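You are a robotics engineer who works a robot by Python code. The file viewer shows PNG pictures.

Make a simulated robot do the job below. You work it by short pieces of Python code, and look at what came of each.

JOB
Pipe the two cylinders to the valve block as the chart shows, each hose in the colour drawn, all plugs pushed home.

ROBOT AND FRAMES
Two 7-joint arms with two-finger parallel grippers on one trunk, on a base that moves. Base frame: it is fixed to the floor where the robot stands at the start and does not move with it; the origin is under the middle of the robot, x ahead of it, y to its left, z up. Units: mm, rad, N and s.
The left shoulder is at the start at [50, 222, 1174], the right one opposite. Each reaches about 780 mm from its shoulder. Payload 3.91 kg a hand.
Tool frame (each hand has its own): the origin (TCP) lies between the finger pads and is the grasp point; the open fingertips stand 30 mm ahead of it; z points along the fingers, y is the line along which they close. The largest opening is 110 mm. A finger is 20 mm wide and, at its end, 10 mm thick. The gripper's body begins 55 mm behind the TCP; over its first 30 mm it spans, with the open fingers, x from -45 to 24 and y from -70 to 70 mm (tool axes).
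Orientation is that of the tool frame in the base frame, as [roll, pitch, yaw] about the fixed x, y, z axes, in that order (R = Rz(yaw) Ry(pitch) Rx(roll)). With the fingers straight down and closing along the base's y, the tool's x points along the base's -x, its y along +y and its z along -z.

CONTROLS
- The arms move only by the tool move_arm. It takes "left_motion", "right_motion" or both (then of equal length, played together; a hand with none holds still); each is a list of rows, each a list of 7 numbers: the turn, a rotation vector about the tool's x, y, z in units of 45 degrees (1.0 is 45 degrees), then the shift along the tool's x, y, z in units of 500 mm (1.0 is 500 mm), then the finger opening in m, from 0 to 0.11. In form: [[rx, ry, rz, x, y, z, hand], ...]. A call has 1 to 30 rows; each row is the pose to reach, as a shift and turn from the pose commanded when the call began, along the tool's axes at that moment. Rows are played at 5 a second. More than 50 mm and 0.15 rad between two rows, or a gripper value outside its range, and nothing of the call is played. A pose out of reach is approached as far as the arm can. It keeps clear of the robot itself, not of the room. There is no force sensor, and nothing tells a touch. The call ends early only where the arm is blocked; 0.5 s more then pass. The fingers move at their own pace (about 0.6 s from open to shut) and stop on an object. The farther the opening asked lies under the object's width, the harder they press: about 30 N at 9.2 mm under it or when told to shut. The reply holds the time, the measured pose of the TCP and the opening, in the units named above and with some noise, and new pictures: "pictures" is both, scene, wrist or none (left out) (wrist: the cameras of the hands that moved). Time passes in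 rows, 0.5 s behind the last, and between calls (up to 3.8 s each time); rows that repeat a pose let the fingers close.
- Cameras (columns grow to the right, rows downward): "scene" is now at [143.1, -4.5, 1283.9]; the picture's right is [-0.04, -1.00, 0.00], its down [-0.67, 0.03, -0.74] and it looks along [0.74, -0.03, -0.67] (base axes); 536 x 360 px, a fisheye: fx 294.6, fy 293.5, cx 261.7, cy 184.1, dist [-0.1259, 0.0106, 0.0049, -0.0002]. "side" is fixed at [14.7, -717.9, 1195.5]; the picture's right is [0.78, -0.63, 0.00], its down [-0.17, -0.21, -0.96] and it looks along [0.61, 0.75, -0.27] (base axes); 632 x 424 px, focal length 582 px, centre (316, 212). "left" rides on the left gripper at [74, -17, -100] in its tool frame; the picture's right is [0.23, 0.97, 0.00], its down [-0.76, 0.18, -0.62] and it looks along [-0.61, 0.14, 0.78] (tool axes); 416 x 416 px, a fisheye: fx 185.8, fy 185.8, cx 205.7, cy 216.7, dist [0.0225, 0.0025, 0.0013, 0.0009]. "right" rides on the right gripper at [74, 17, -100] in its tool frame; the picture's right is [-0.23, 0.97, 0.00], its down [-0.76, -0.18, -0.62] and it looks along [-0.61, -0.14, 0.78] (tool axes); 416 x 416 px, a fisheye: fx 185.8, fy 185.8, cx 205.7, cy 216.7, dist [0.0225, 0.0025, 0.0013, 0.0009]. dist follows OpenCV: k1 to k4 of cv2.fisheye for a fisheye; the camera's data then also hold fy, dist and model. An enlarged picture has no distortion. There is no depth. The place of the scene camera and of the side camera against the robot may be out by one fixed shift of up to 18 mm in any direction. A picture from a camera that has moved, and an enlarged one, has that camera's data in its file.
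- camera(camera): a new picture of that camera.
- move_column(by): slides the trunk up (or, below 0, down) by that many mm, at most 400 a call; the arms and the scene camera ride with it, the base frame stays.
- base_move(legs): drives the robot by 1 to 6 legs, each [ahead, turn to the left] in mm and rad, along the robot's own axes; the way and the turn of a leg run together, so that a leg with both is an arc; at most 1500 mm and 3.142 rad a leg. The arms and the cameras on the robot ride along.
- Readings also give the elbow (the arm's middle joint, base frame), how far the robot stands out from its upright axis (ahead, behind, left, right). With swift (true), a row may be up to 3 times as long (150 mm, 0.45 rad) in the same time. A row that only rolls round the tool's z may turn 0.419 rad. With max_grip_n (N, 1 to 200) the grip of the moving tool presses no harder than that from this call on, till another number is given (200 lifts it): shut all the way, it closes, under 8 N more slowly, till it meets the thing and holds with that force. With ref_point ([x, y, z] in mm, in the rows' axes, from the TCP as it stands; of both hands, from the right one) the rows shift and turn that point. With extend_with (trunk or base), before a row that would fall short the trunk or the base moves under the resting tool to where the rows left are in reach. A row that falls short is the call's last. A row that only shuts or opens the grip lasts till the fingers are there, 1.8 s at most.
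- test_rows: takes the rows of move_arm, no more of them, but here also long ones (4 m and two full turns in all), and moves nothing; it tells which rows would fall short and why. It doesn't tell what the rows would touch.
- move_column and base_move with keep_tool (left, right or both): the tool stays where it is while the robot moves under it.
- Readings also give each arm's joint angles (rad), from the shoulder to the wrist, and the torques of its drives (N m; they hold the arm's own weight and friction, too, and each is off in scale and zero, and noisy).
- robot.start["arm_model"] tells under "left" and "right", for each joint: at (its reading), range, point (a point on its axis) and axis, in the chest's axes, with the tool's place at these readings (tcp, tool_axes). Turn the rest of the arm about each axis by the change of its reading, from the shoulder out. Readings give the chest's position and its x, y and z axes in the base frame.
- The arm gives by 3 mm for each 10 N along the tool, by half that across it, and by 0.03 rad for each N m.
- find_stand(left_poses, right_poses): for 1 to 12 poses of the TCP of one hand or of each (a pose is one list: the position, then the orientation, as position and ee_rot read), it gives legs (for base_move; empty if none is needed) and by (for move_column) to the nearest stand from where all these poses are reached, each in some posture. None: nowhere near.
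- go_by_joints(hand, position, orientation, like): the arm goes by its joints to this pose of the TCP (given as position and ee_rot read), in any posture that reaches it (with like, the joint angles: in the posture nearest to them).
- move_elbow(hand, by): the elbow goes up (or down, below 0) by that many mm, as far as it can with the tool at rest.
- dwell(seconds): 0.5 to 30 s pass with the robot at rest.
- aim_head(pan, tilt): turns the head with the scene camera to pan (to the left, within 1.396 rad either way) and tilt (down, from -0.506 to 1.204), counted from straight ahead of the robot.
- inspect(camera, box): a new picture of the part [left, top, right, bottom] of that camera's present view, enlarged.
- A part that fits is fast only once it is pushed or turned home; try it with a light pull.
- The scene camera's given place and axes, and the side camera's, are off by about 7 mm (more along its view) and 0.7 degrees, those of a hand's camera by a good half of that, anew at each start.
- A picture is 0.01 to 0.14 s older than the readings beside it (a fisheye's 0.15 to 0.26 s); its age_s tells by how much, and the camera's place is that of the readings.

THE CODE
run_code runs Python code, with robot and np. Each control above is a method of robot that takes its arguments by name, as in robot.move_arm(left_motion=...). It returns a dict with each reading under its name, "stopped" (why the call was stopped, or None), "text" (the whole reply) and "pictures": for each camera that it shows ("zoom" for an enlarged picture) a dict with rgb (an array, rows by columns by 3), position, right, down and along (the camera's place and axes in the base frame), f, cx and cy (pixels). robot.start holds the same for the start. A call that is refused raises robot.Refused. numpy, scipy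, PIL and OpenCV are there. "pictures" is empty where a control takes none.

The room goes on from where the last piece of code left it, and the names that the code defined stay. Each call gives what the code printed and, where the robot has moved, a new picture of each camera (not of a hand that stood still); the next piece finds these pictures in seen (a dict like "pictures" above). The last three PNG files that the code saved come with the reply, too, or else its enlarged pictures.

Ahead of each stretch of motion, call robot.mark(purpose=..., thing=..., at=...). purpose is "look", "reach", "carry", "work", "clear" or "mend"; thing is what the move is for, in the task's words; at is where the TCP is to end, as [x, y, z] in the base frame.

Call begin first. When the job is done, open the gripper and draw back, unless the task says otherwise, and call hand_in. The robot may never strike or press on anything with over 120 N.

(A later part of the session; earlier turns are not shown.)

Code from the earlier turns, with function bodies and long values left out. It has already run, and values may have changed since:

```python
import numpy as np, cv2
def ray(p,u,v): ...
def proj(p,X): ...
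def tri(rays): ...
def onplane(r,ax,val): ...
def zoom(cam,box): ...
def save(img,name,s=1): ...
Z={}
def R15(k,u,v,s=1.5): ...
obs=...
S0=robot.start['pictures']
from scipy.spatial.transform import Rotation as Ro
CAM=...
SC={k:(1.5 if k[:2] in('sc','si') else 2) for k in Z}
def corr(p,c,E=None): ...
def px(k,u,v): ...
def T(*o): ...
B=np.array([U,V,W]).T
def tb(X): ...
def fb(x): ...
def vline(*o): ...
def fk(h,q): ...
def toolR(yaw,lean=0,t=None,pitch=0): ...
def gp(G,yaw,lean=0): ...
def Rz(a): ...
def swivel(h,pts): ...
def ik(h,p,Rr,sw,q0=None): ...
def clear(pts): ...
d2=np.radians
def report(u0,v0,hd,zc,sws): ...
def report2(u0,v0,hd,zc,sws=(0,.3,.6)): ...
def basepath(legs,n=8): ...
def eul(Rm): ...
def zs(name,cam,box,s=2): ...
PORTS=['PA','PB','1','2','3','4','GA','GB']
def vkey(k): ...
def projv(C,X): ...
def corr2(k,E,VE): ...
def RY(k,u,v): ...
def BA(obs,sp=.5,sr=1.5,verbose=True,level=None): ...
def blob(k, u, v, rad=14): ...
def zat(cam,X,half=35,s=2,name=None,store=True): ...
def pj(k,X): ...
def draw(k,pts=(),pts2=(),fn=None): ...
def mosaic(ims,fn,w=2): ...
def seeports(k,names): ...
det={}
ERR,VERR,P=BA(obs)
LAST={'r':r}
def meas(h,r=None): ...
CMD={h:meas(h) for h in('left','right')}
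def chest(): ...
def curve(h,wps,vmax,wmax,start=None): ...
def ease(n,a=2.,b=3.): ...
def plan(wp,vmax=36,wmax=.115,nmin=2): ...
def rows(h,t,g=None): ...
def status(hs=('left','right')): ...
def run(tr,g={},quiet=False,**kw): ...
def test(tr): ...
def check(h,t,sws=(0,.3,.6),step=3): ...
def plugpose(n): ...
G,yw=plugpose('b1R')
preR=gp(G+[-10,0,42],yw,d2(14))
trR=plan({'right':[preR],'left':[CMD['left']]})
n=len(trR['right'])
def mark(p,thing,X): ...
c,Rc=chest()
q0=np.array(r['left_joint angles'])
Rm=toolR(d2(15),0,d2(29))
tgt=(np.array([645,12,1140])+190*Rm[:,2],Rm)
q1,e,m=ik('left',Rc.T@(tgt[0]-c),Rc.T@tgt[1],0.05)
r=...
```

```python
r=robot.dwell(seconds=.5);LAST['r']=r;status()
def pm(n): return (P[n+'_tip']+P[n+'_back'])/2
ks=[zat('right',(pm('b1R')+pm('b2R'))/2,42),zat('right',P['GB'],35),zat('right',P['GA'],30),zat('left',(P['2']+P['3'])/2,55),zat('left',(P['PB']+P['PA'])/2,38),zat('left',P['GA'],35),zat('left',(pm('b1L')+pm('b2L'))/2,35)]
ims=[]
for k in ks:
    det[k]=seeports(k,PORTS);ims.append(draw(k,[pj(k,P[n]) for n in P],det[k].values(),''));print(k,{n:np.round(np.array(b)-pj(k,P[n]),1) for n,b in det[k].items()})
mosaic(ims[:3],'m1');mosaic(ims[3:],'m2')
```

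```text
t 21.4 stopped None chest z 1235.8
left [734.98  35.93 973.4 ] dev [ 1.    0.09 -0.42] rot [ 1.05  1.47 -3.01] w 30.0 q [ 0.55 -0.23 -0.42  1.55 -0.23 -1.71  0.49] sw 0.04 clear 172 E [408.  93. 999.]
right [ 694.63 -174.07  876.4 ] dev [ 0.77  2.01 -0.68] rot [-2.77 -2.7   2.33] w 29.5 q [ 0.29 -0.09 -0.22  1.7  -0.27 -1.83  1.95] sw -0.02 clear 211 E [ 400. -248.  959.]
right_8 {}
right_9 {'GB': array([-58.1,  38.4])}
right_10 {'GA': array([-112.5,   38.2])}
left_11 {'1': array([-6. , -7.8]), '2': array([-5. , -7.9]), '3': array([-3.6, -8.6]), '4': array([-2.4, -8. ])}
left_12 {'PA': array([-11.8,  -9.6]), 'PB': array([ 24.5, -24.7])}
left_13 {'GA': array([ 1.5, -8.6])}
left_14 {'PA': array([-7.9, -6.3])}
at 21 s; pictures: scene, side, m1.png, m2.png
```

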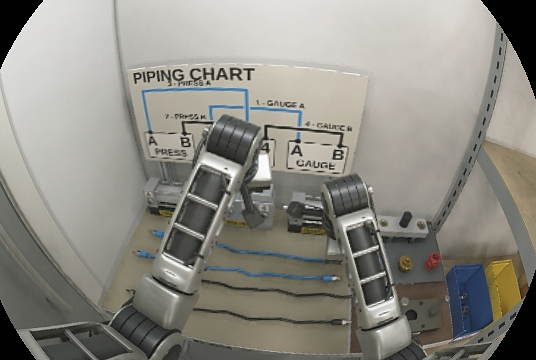

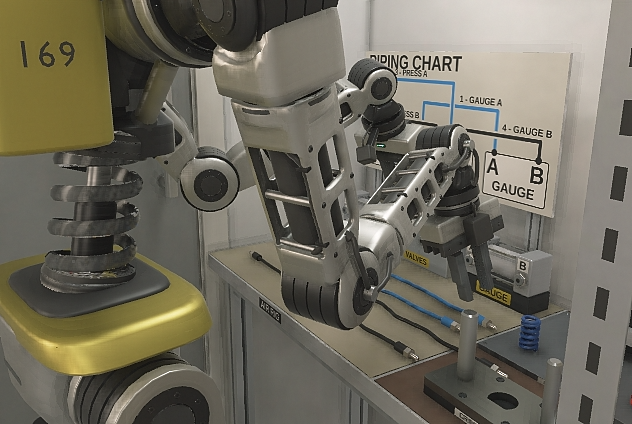

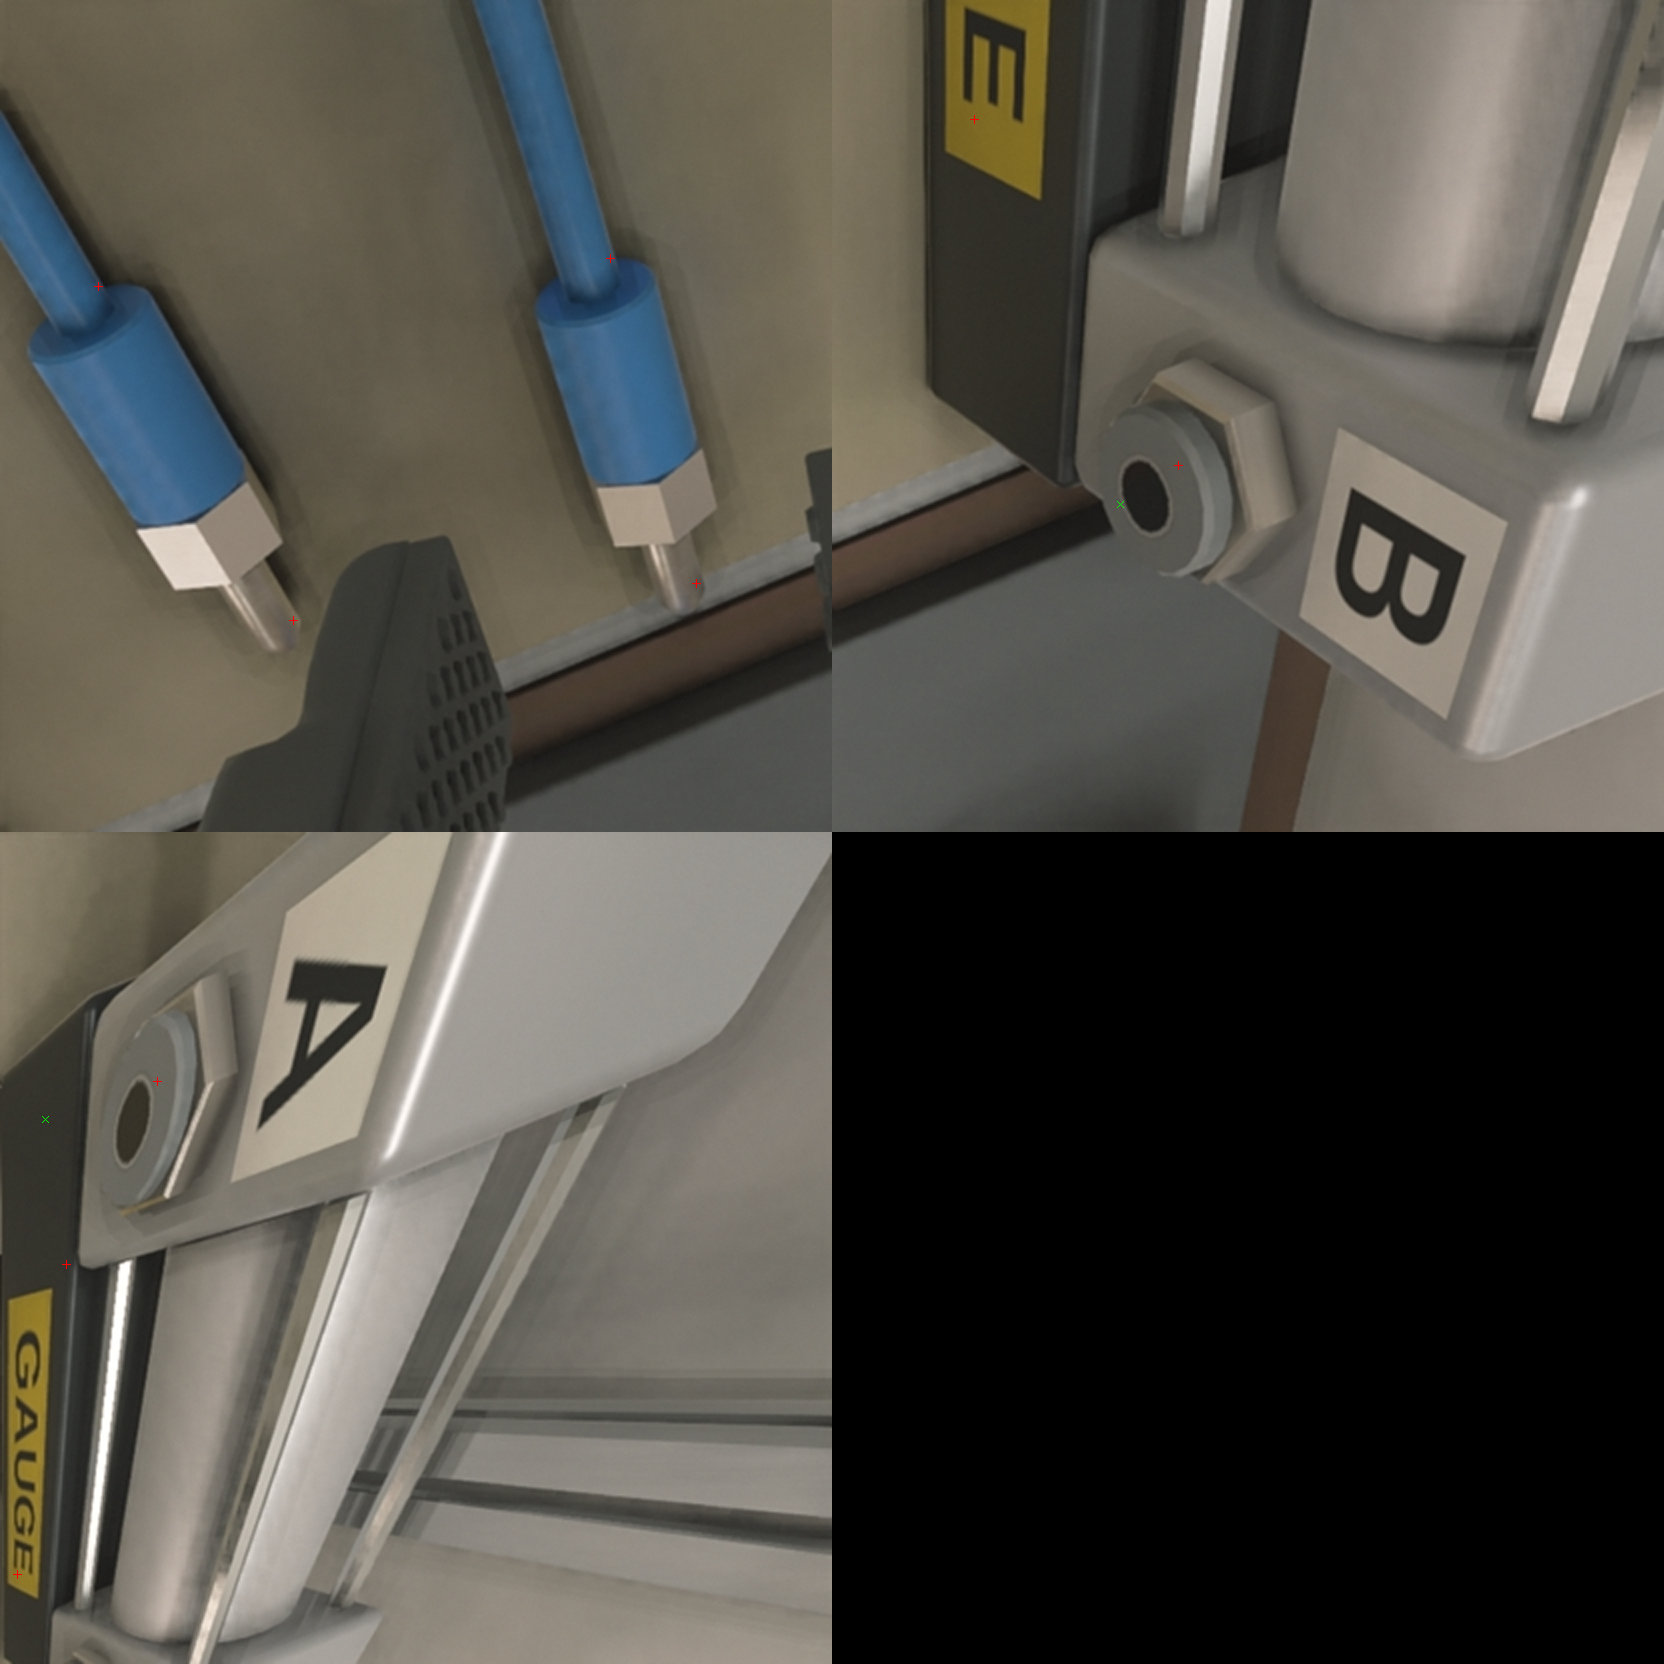

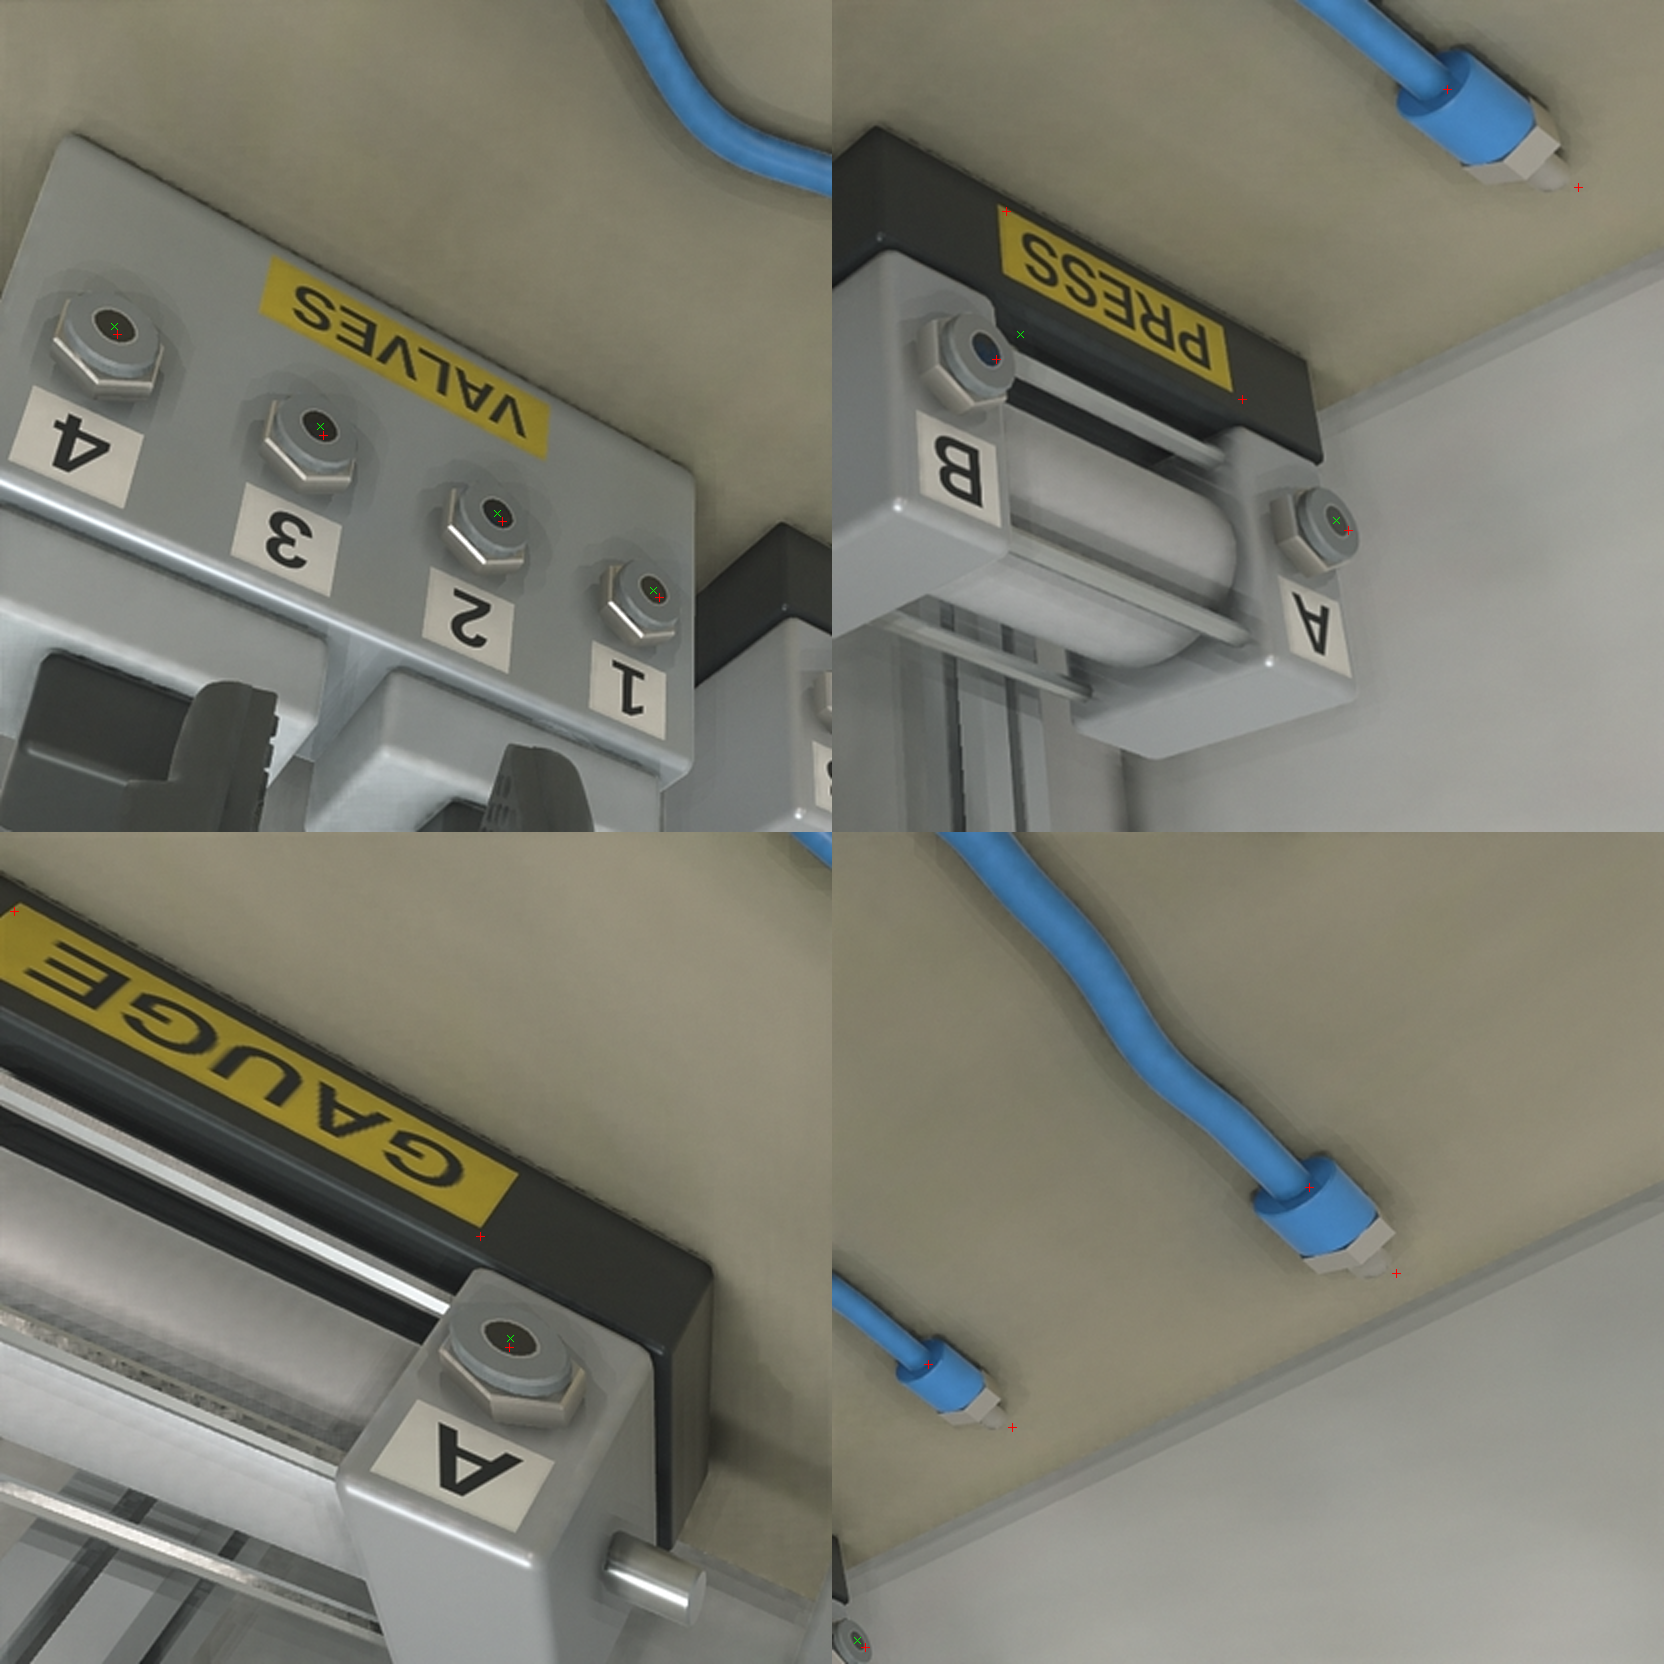

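```python
for n in '1234': obs[n].append(('left_11',*det['left_11'][n]))
obs['PA'].append(('left_12',*det['left_12']['PA']));obs['PB'].append(('left_12',*blob('left_12',986-832,349,19)));obs['GA'].append(('left_13',*det['left_13']['GA']))
obs['GB'].append(('right_9',1145-832,496));obs['GA'].append(('right_10',133,1121-832))
obs['Glab_BR']+=[('right_9',945-832,152),('left_13',20,902-832)];obs['Glab_TL']+=[('right_10',52,1289-832),('left_13',482,1228-832)]
obs['Plab_TL']+=[('left_12',1233-832,392)];obs['Plab_BR']+=[('left_12',998-832,205)]
obs['b1R_back']+=[('right_8',595,290)];obs['b2R_back']+=[('right_8',88,322)];obs['b1R_tip']+=[('right_8',684,603)];obs['b2R_tip']+=[('right_8',280,644)]
obs['b1L_back']+=[('left_12',1434-832,81),('left_14',920-832,1360-832)];obs['b2L_back']+=[('left_14',1295-832,1186-832)]
ERR,VERR,P=BA(obs)
for n in P: print(n,tb(P[n]),T(*obs[n])[1])
MOUNT={'left':(np.array([74,-17,-100.]),),'right':(np.array([74,17,-100.]),)}
def toolof(k):
    # tool pose (base frame) that goes with hand picture k
    h=CAM[k];A=np.array([Z[k]['right'],Z[k]['down'],Z[k]['along']]).T;u,_,vt=np.linalg.svd(A);A=u@vt
    Rt=A@MR[h].T;return Z[k]['position']-Rt@MP[h],Rt
MR={};MP={}
for h in('left','right'):
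    Rs=[];ps=[]
    for rr,pp in[(robot.start,S0[h]),(r,robot.camera(camera=h)['pictures'][h])]:
        Rt=Ro.from_euler('xyz',rr[h+'_ee_rot']).as_matrix();A=np.array([pp['right'],pp['down'],pp['along']]).T
        Rs.append(Rt.T@A);ps.append(Rt.T@(pp['position']-np.array(rr[h+'_position'])))
    print(h,ps,'\n',np.round(Rs[0]*1000),np.round(Rs[1]*1000))
    MR[h]=Ro.from_matrix(Rs).mean().as_matrix();MP[h]=np.mean(ps,0)
def tcam(k):
    q=dict(Z[k]);h=CAM[k];q['position']=MP[h];q['right'],q['down'],q['along']=MR[h].T;return corr(q,h)
def tray(k,u,v): return ray(tcam(k),*px(k,u,v))
def tpj(k,X): return (proj(tcam(k),X)+.5)*SC[k]-.5
for k,u,v,y in[('right_8',447,537,-14.75),('right_8',513,760,-14.75),('right_8',808,452,14.75),('left_11',277,692,-15),('left_11',510,745,15),('r8',165,608,-55),('r8',262,780,-55),('l1',797,270,-55),('l1',800,425,-55),('r2',590,210,55)]:
    print(k,onplane(tray(k,u,v),1,y),onplane(tray(k,u,v),2,30))
```

```text
[[-3.71  0.08 -6.32  4.27 -1.15 -9.99]
 [ 1.87  2.82 -6.53 -5.6  -2.34 -2.67]
 [ 1.47  4.73 -3.69  6.79  1.16 -1.21]
 [-0.07  1.8   5.46  1.68  3.71  7.89]] [-9.98  1.72 -4.31] rms 0.6559528898622277
('left', np.float64(462.2), np.float64(123.4), np.float64(1386.5)) [-0.05  0.14  0.16  0.27 -0.46  1.03]
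('left', np.float64(623.5), np.float64(-87.6), np.float64(1024.9)) [ 0.2   0.27 -0.35 -0.01  0.56 -1.1 ]
('left', np.float64(660.4), np.float64(31.2), np.float64(1448.0)) [-0.05 -0.2   0.1   0.52  0.08 -0.12]
('right', np.float64(246.5), np.float64(-102.5), np.float64(1299.3)) [ 0.15 -0.08  0.51  0.25  0.66  0.95]
('right', np.float64(295.0), np.float64(-42.2), np.float64(1018.6)) [ 0.08  0.05 -1.3   1.3   1.27 -0.06]
('right', np.float64(499.0), np.float64(-141.4), np.float64(1018.8)) [-0.46  0.88  0.31 -2.58 -1.35 -0.59]
('right', np.float64(676.6), np.float64(-172.9), np.float64(968.8)) [ 0.18 -0.61  0.13  0.79 -0.08  0.58]
('scene', np.float64(143.1), np.float64(-4.5), np.float64(1283.9)) [-0.04 -0.   -0.12  0.29 -0.2   0.36]
('scene', np.float64(347.4), np.float64(-111.1), np.float64(1345.8)) [-0.03  0.01  0.08 -0.1   0.14 -0.75]
PA [779.02 274.53 855.52] [0.3 0.3 0.3 0.4 0.2 0.2 0.2]
PB [778.75 172.83 855.56] [0.  0.2 0.5 0.3 0.3 0.1]
1 [778.66 109.02 855.5 ] [0.2 0.1 0.1 0.2 0.4 0.1 0.1 0. ]
2 [778.53  69.12 855.55] [0.2 0.2 0.1 0.4 0.4 0.1 0.  0. ]
3 [778.54  29.28 855.52] [0.3 0.2 0.3 0.1 0.2 0.1]
4 [778.42 -10.62 855.45] [0.2 0.1 0.2 0.  0.1]
GA [778.36 -84.41 855.58] [0.1 0.2 0.3 0.  0.1 0.  0.2]
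GB [ 778.08 -186.34  855.56] [0.8 0.2 0.5 0.6 0.2 0.2 0.1]
b1L_back [724.1  227.44 806.96] [0.1 0.2 0.3 0.7 0.5 0.5 0.4 0.6 0.3 0.2]
b2L_back [654.9  244.77 806.89] [0.1 0.1 0.2 0.3 0.3 0.3 0.3]
k1L_back [620.29 132.51 806.61] [0.1 0.5 0.6 0.8 0.2]
k2L_back [549.17 221.36 807.01] [0.3 0.2 0.4]
b1R_tip [ 707.82 -212.85  806.76] [0.4 0.1 0.2 0.7 0.1 0.4 0.6 0.3]
k1R_tip [ 619.1  -309.31  807.41] [0.4 0.2 0.1 0.3]
k2R_tip [ 556.06 -219.74  807.08] [0.3 0.2 0.2 0.4]
b2R_tip [ 662.77 -195.96  806.9 ] [0.5 0.3 0.2 0.  0.5 0.1 0.2]
b1L_tip [725.19 270.25 806.92] [0.4 0.3 0.4 0.6 0.4 0.2]
b2L_tip [653.96 287.33 807.09] [0.5 0.4 0.1 0.3 0.3]
k1L_tip [619.97 174.63 806.96] [0.4 0.4]
k2L_tip [548.49 263.89 806.89] [0.1 0.1]
b1R_back [ 709.62 -171.21  806.78] [0.6 0.2 0.3 0.2 0.4 0.2 0.1]
b2R_back [ 662.46 -154.35  806.83] [0.5 0.3 0.3 0.5 0.7 0.3]
k1R_back [ 619.49 -267.43  806.46] [0.5 0.3 0.4]
k2R_back [ 555.64 -177.88  806.75] [0.3 0.1 0.3]
screw [ 658.16 -236.84  808.72] [0.2 0.4 0.4 0.3 0.4]
matFR [ 484.75 -213.35  800.51] [0.2 0.4 0.1]
Plab_TL [786.9  258.54 824.27] [0.4 0.3 0.7 0.4 0.4 0.1]
Plab_BR [786.77 188.93 806.43] [0.4 0.2 0.2 0.  0.3 0.1]
Glab_TL [ 786.45 -100.48  824.28] [0.6 0.4 0.4 1.9 1.  0.5 0.4 0.2]
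Glab_BR [ 786.04 -170.61  806.59] [0.5 2.3 0.5 1.  0.8 0.5 0.6]
left [array([ 74.61, -15.71, -98.99]), array([ 74.3 , -16.3 , -99.95])] 
 [[ 227. -759. -610.]
 [ 974.  178.  141.]
 [   1. -626.  780.]] [[ 226. -762. -607.]
 [ 974.  177.  141.]
 [  -0. -623.  782.]]
right [array([  74.11,   16.92, -101.77]), array([  73.22,   17.2 , -102.38])] 
 [[-227. -762. -607.]
 [ 974. -176. -143.]
 [   2. -624.  782.]] [[-227. -761. -608.]
 [ 974. -177. -141.]
 [   0. -624.  781.]]
right_8 [ 12.64 -14.75  21.98] [  8.91 -16.78  30.  ]
right_8 [ -7.14 -14.75  17.8 ] [-15.1  -17.95  30.  ]
right_8 [-29.36  14.75 113.59] [ 9.33 15.2  30.  ]
left_11 [ 42.29 -15.   -39.16] [  9.71 -15.78  30.  ]
left_11 [12.05 15.   24.28] [ 9.34 16.29 30.  ]
r8 [ 11.   -55.    25.22] [  8.77 -57.73  30.  ]
r8 [ -7.51 -55.    25.4 ] [-10.34 -57.62  30.  ]
l1 [ 11.08 -55.    27.15] [  9.74 -55.88  30.  ]
l1 [ -8.26 -55.    27.61] [ -9.72 -55.73  30.  ]
r2 [-8.68 55.   27.43] [-10.26  55.79  30.  ]
at 21 s; pictures: none, as the robot has not moved
```

```python
G,yw=plugpose('b1L');print(G,np.degrees(yw))
preL=gp(G+[-10,0,42],yw,d2(-14))
tr=plan({'left':[preL]});check('left',tr['left']);test(tr)
mark('reach','left plug of the first blue hose',preL[0])
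r=run(tr)
```

```text
[724.35 237.35 806.94] 88.54113481607263
left sw 0  0.17/173 0.24/157 0.30/138 0.35/114 0.37/101
left sw 0.3  0.28/124 0.29/101 0.31/83 0.35/67 0.38/56
left sw 0.6  0.30/80 0.32/52 0.35/32 0.40/21 0.43/14
14 rows: every row is in reach
t 24.5 stopped None chest z 1236.4
left [705.33 235.08 874.  ] dev [-2.45  1.33 -0.88] rot [-1.45 -0.94 -2.43] w 30.0 q [ 0.5  -0.14  0.15  1.4  -0.26 -1.6   1.25] sw -0.22 clear 105 E [390. 126. 985.]
at 25 s; pictures: scene, left, side
```

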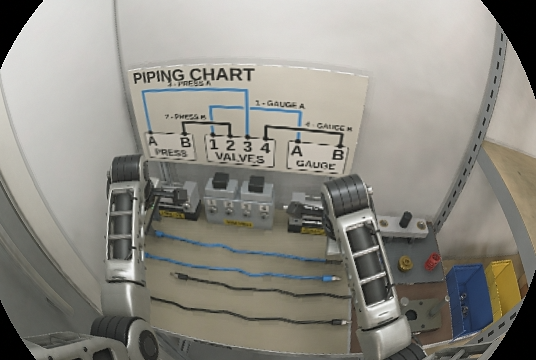

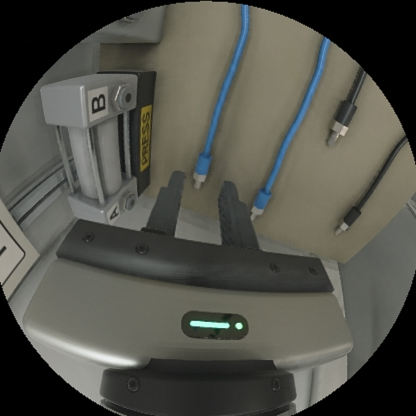

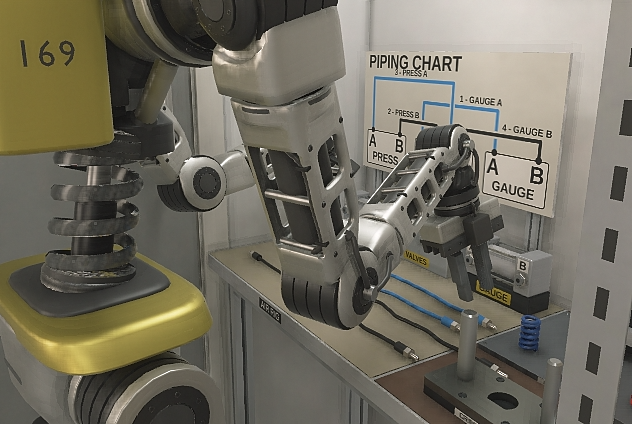

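```python
ks=[zat('left',pm('b1L'),32),zat('left',P['PB'],35),zat('left',P['PA'],32),zat('left',pm('k1L'),35)]
ims=[draw(k,[pj(k,P[n]) for n in P],[],'') for k in ks];print(ks)
mosaic(ims,'m1')
```

```text
['left_15', 'left_16', 'left_17', 'left_18']
at 25 s; pictures: m1.png
```

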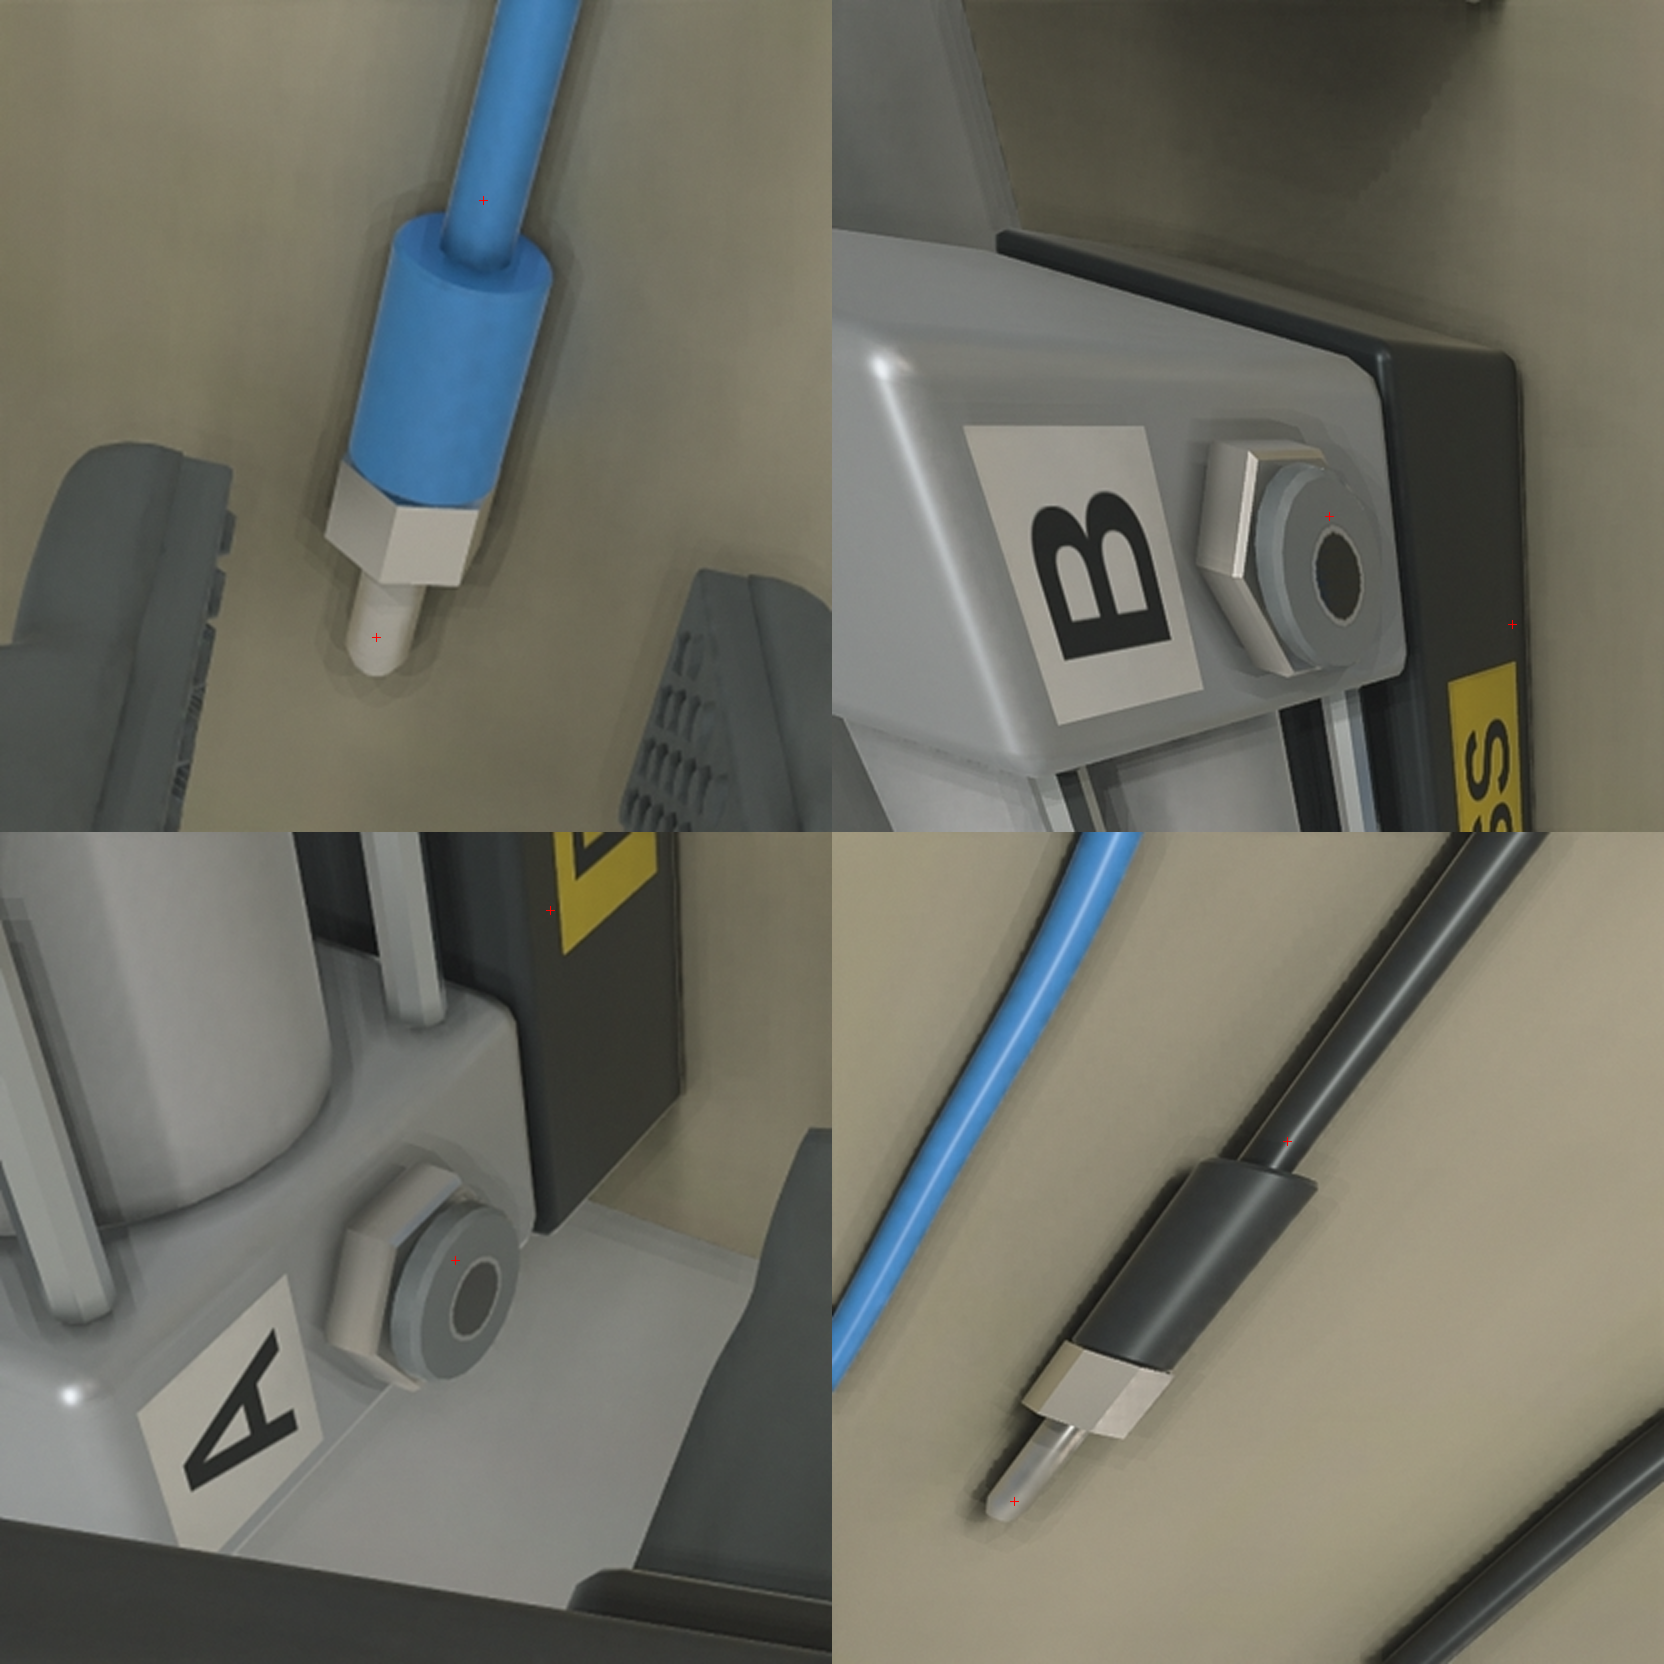

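```python
obs['PB'].append(('left_16',1339-832,576));obs['PA'].append(('left_17',475,1298-832))
obs['Plab_BR']+=[('left_16',1516-832,661)];obs['Plab_TL']+=[('left_17',564,955-832)]
obs['b1L_back']+=[('left_15',475,251)];obs['b1L_tip']+=[('left_15',376,660)]
obs['k1L_back']+=[('left_18',1261-832,1170-832)];obs['k1L_tip']+=[('left_18',1001-832,1512-832)]
ERR,VERR,P=BA(obs)
for n in P: print(n,tb(P[n]),T(*obs[n])[1])
def fingers():
  for k,u,v,y in[('right_8',447,537,-14.75),('right_8',808,452,14.75),('left_11',277,692,-15),('left_11',510,745,15),('left_15',233,467,-15),('left_15',703,568,15),('r8',165,608,-55),('r8',262,780,-55),('l1',797,270,-55),('l1',800,425,-55),('r2',590,210,55)]:
    print(k,onplane(tray(k,u,v),2,29.5))
fingers()
```

```text
[[ -3.8    0.47  -7.28   6.44  -3.55 -11.03]
 [  2.55   3.    -6.57  -4.42  -3.76  -4.39]
 [  2.8    3.07  -4.85   4.32   0.98  -1.09]
 [ -0.65   0.81   5.09   1.76   5.85   7.92]] [-11.36   1.05  -6.  ] rms 0.7514615497559983
('left', np.float64(462.2), np.float64(123.4), np.float64(1386.5)) [-0.04  0.05  0.21  0.85  0.72 -0.28]
('left', np.float64(623.5), np.float64(-87.6), np.float64(1024.9)) [ 0.26  0.69  0.25 -1.06  1.31 -2.25]
('left', np.float64(660.4), np.float64(31.2), np.float64(1448.0)) [-0.02 -0.07  0.03  0.2   0.59 -0.76]
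('left', np.float64(711.6), np.float64(60.5), np.float64(964.5)) [-0.04 -0.42 -0.69  0.56 -3.72  5.75]
('right', np.float64(246.5), np.float64(-102.5), np.float64(1299.3)) [ 0.12 -0.13  0.48  0.36  0.5   0.34]
('right', np.float64(295.0), np.float64(-42.2), np.float64(1018.6)) [ 0.1   0.04 -2.15  1.23  1.78  0.26]
('right', np.float64(499.0), np.float64(-141.4), np.float64(1018.8)) [-0.04  0.93  0.12 -2.41 -0.63  0.02]
('right', np.float64(676.6), np.float64(-172.9), np.float64(968.8)) [-0.22 -0.63  0.5   0.66 -0.72  0.23]
('scene', np.float64(143.1), np.float64(-4.5), np.float64(1283.9)) [ 0.04  0.07 -0.18 -0.08 -0.12  0.22]
('scene', np.float64(347.4), np.float64(-111.1), np.float64(1345.8)) [-0.1  -0.06  0.14  0.35 -0.04 -0.63]
PA [778.05 276.2  854.62] [0.3 0.3 0.4 0.4 0.2 0.2 0.  0.1]
PB [778.17 174.53 854.61] [0.2 0.2 0.6 0.4 0.2 0.  0.3]
1 [778.01 110.31 854.59] [0.2 0.2 0.1 0.3 0.4 0.1 0.1 0. ]
2 [777.93  70.33 854.64] [0.2 0.2 0.2 0.4 0.4 0.1 0.  0.1]
3 [777.98  30.41 854.61] [0.3 0.2 0.3 0.1 0.1 0.1]
4 [777.87  -9.58 854.53] [0.2 0.1 0.1 0.  0.1]
GA [777.9  -83.48 854.67] [0.2 0.1 0.3 0.1 0.1 0.1 0.2]
GB [ 777.84 -185.51  854.62] [0.8 0.2 0.6 0.6 0.1 0.2 0.1]
b1L_back [723.53 229.38 805.72] [0.2 0.2 0.3 0.7 0.5 0.5 0.2 0.6 0.3 0.1 0.4]
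b2L_back [653.95 246.19 805.67] [0.2 0.  0.2 0.3 0.2 0.2 0.3]
k1L_back [619.25 133.32 805.52] [0.1 0.5 0.5 0.9 0.3 0.2]
k2L_back [547.97 222.37 805.67] [0.4 0.2 0.3]
b1R_tip [ 707.57 -212.21  805.63] [0.4 0.1 0.2 0.6 0.2 0.4 0.7 0.3]
k1R_tip [ 618.9  -308.97  806.11] [0.4 0.2 0.1 0.3]
k2R_tip [ 555.61 -219.42  805.73] [0.2 0.2 0.3 0.5]
b2R_tip [ 662.41 -195.37  805.72] [0.5 0.3 0.2 0.  0.4 0.2 0.1]
b1L_tip [724.92 271.88 804.94] [0.5 0.4 0.4 0.5 0.6 0.2 0.4]
b2L_tip [653.11 288.88 805.65] [0.5 0.4 0.2 0.3 0.4]
k1L_tip [619.04 175.07 805.59] [0.3 0.8 0.8]
k2L_tip [547.25 265.03 805.47] [0.2 0.2]
b1R_back [ 709.33 -170.52  805.61] [0.6 0.2 0.3 0.2 0.4 0.2 0.1]
b2R_back [ 662.06 -153.69  805.64] [0.5 0.3 0.3 0.5 0.6 0.3]
k1R_back [ 619.19 -267.01  805.19] [0.5 0.3 0.4]
k2R_back [ 555.11 -177.5   805.43] [0.3 0.2 0.2]
screw [ 657.89 -236.32  807.5 ] [0.1 0.4 0.3 0.3 0.4]
matFR [ 484.2  -213.16  799.07] [0.3 0.5 0.2]
Plab_TL [786.02 260.34 823.42] [0.5 0.4 0.6 0.3 0.3 0.2 0.1]
Plab_BR [786.09 190.51 805.47] [0.4 0.2 0.3 0.  0.3 0.2 0.1]
Glab_TL [786.08 -99.55 823.33] [0.6 0.4 0.3 2.  1.  0.5 0.4 0.2]
Glab_BR [ 785.78 -169.73  805.62] [0.4 2.4 0.5 1.  0.8 0.5 0.6]
right_8 [ 10.33 -16.61  29.5 ]
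right_8 [10.76 15.16 29.5 ]
left_11 [ 11.88 -14.89  29.5 ]
left_11 [11.49 17.07 29.5 ]
left_15 [ 11.72 -14.78  29.5 ]
left_15 [11.75 17.04 29.5 ]
r8 [ 10.17 -57.25  29.5 ]
r8 [ -8.8  -57.12  29.5 ]
l1 [ 11.92 -54.84  29.5 ]
l1 [ -7.5  -54.71  29.5 ]
r2 [-8.69 55.54 29.5 ]
at 25 s; pictures: none, as the robot has not moved
```

```python
r=robot.dwell(seconds=.5);LAST['r']=r;status()
old=['left_15','left_16','left_17','left_18']
ks=[zat('left',pm('b1L'),32),zat('left',P['PB'],35),zat('left',P['PA'],32),zat('left',pm('k1L'),35)]
ims=[draw(k,[pj(k,P[n]) for n in P],[],'') for k in ks];print(ks)
mosaic(ims,'m1')
```

```text
t 25.0 stopped None chest z 1236.3
left [705.44 235.   874.2 ] dev [-2.34  1.24 -0.68] rot [-0.45 -0.94 -2.43] w 30.0 q [ 0.5  -0.14  0.15  1.4  -0.26 -1.6   1.25] sw -0.22 clear 105 E [390. 126. 985.]
right [ 694.63 -174.07  876.4 ] dev [ 0.77  2.01 -0.68] rot [-2.77 -2.7   2.33] w 29.5 q [ 0.28 -0.09 -0.22  1.7  -0.27 -1.83  1.95] sw -0.02 clear 211 E [ 400. -248.  959.]
['left_19', 'left_20', 'left_21', 'left_22']
at 25 s; pictures: scene, side, m1.png
```

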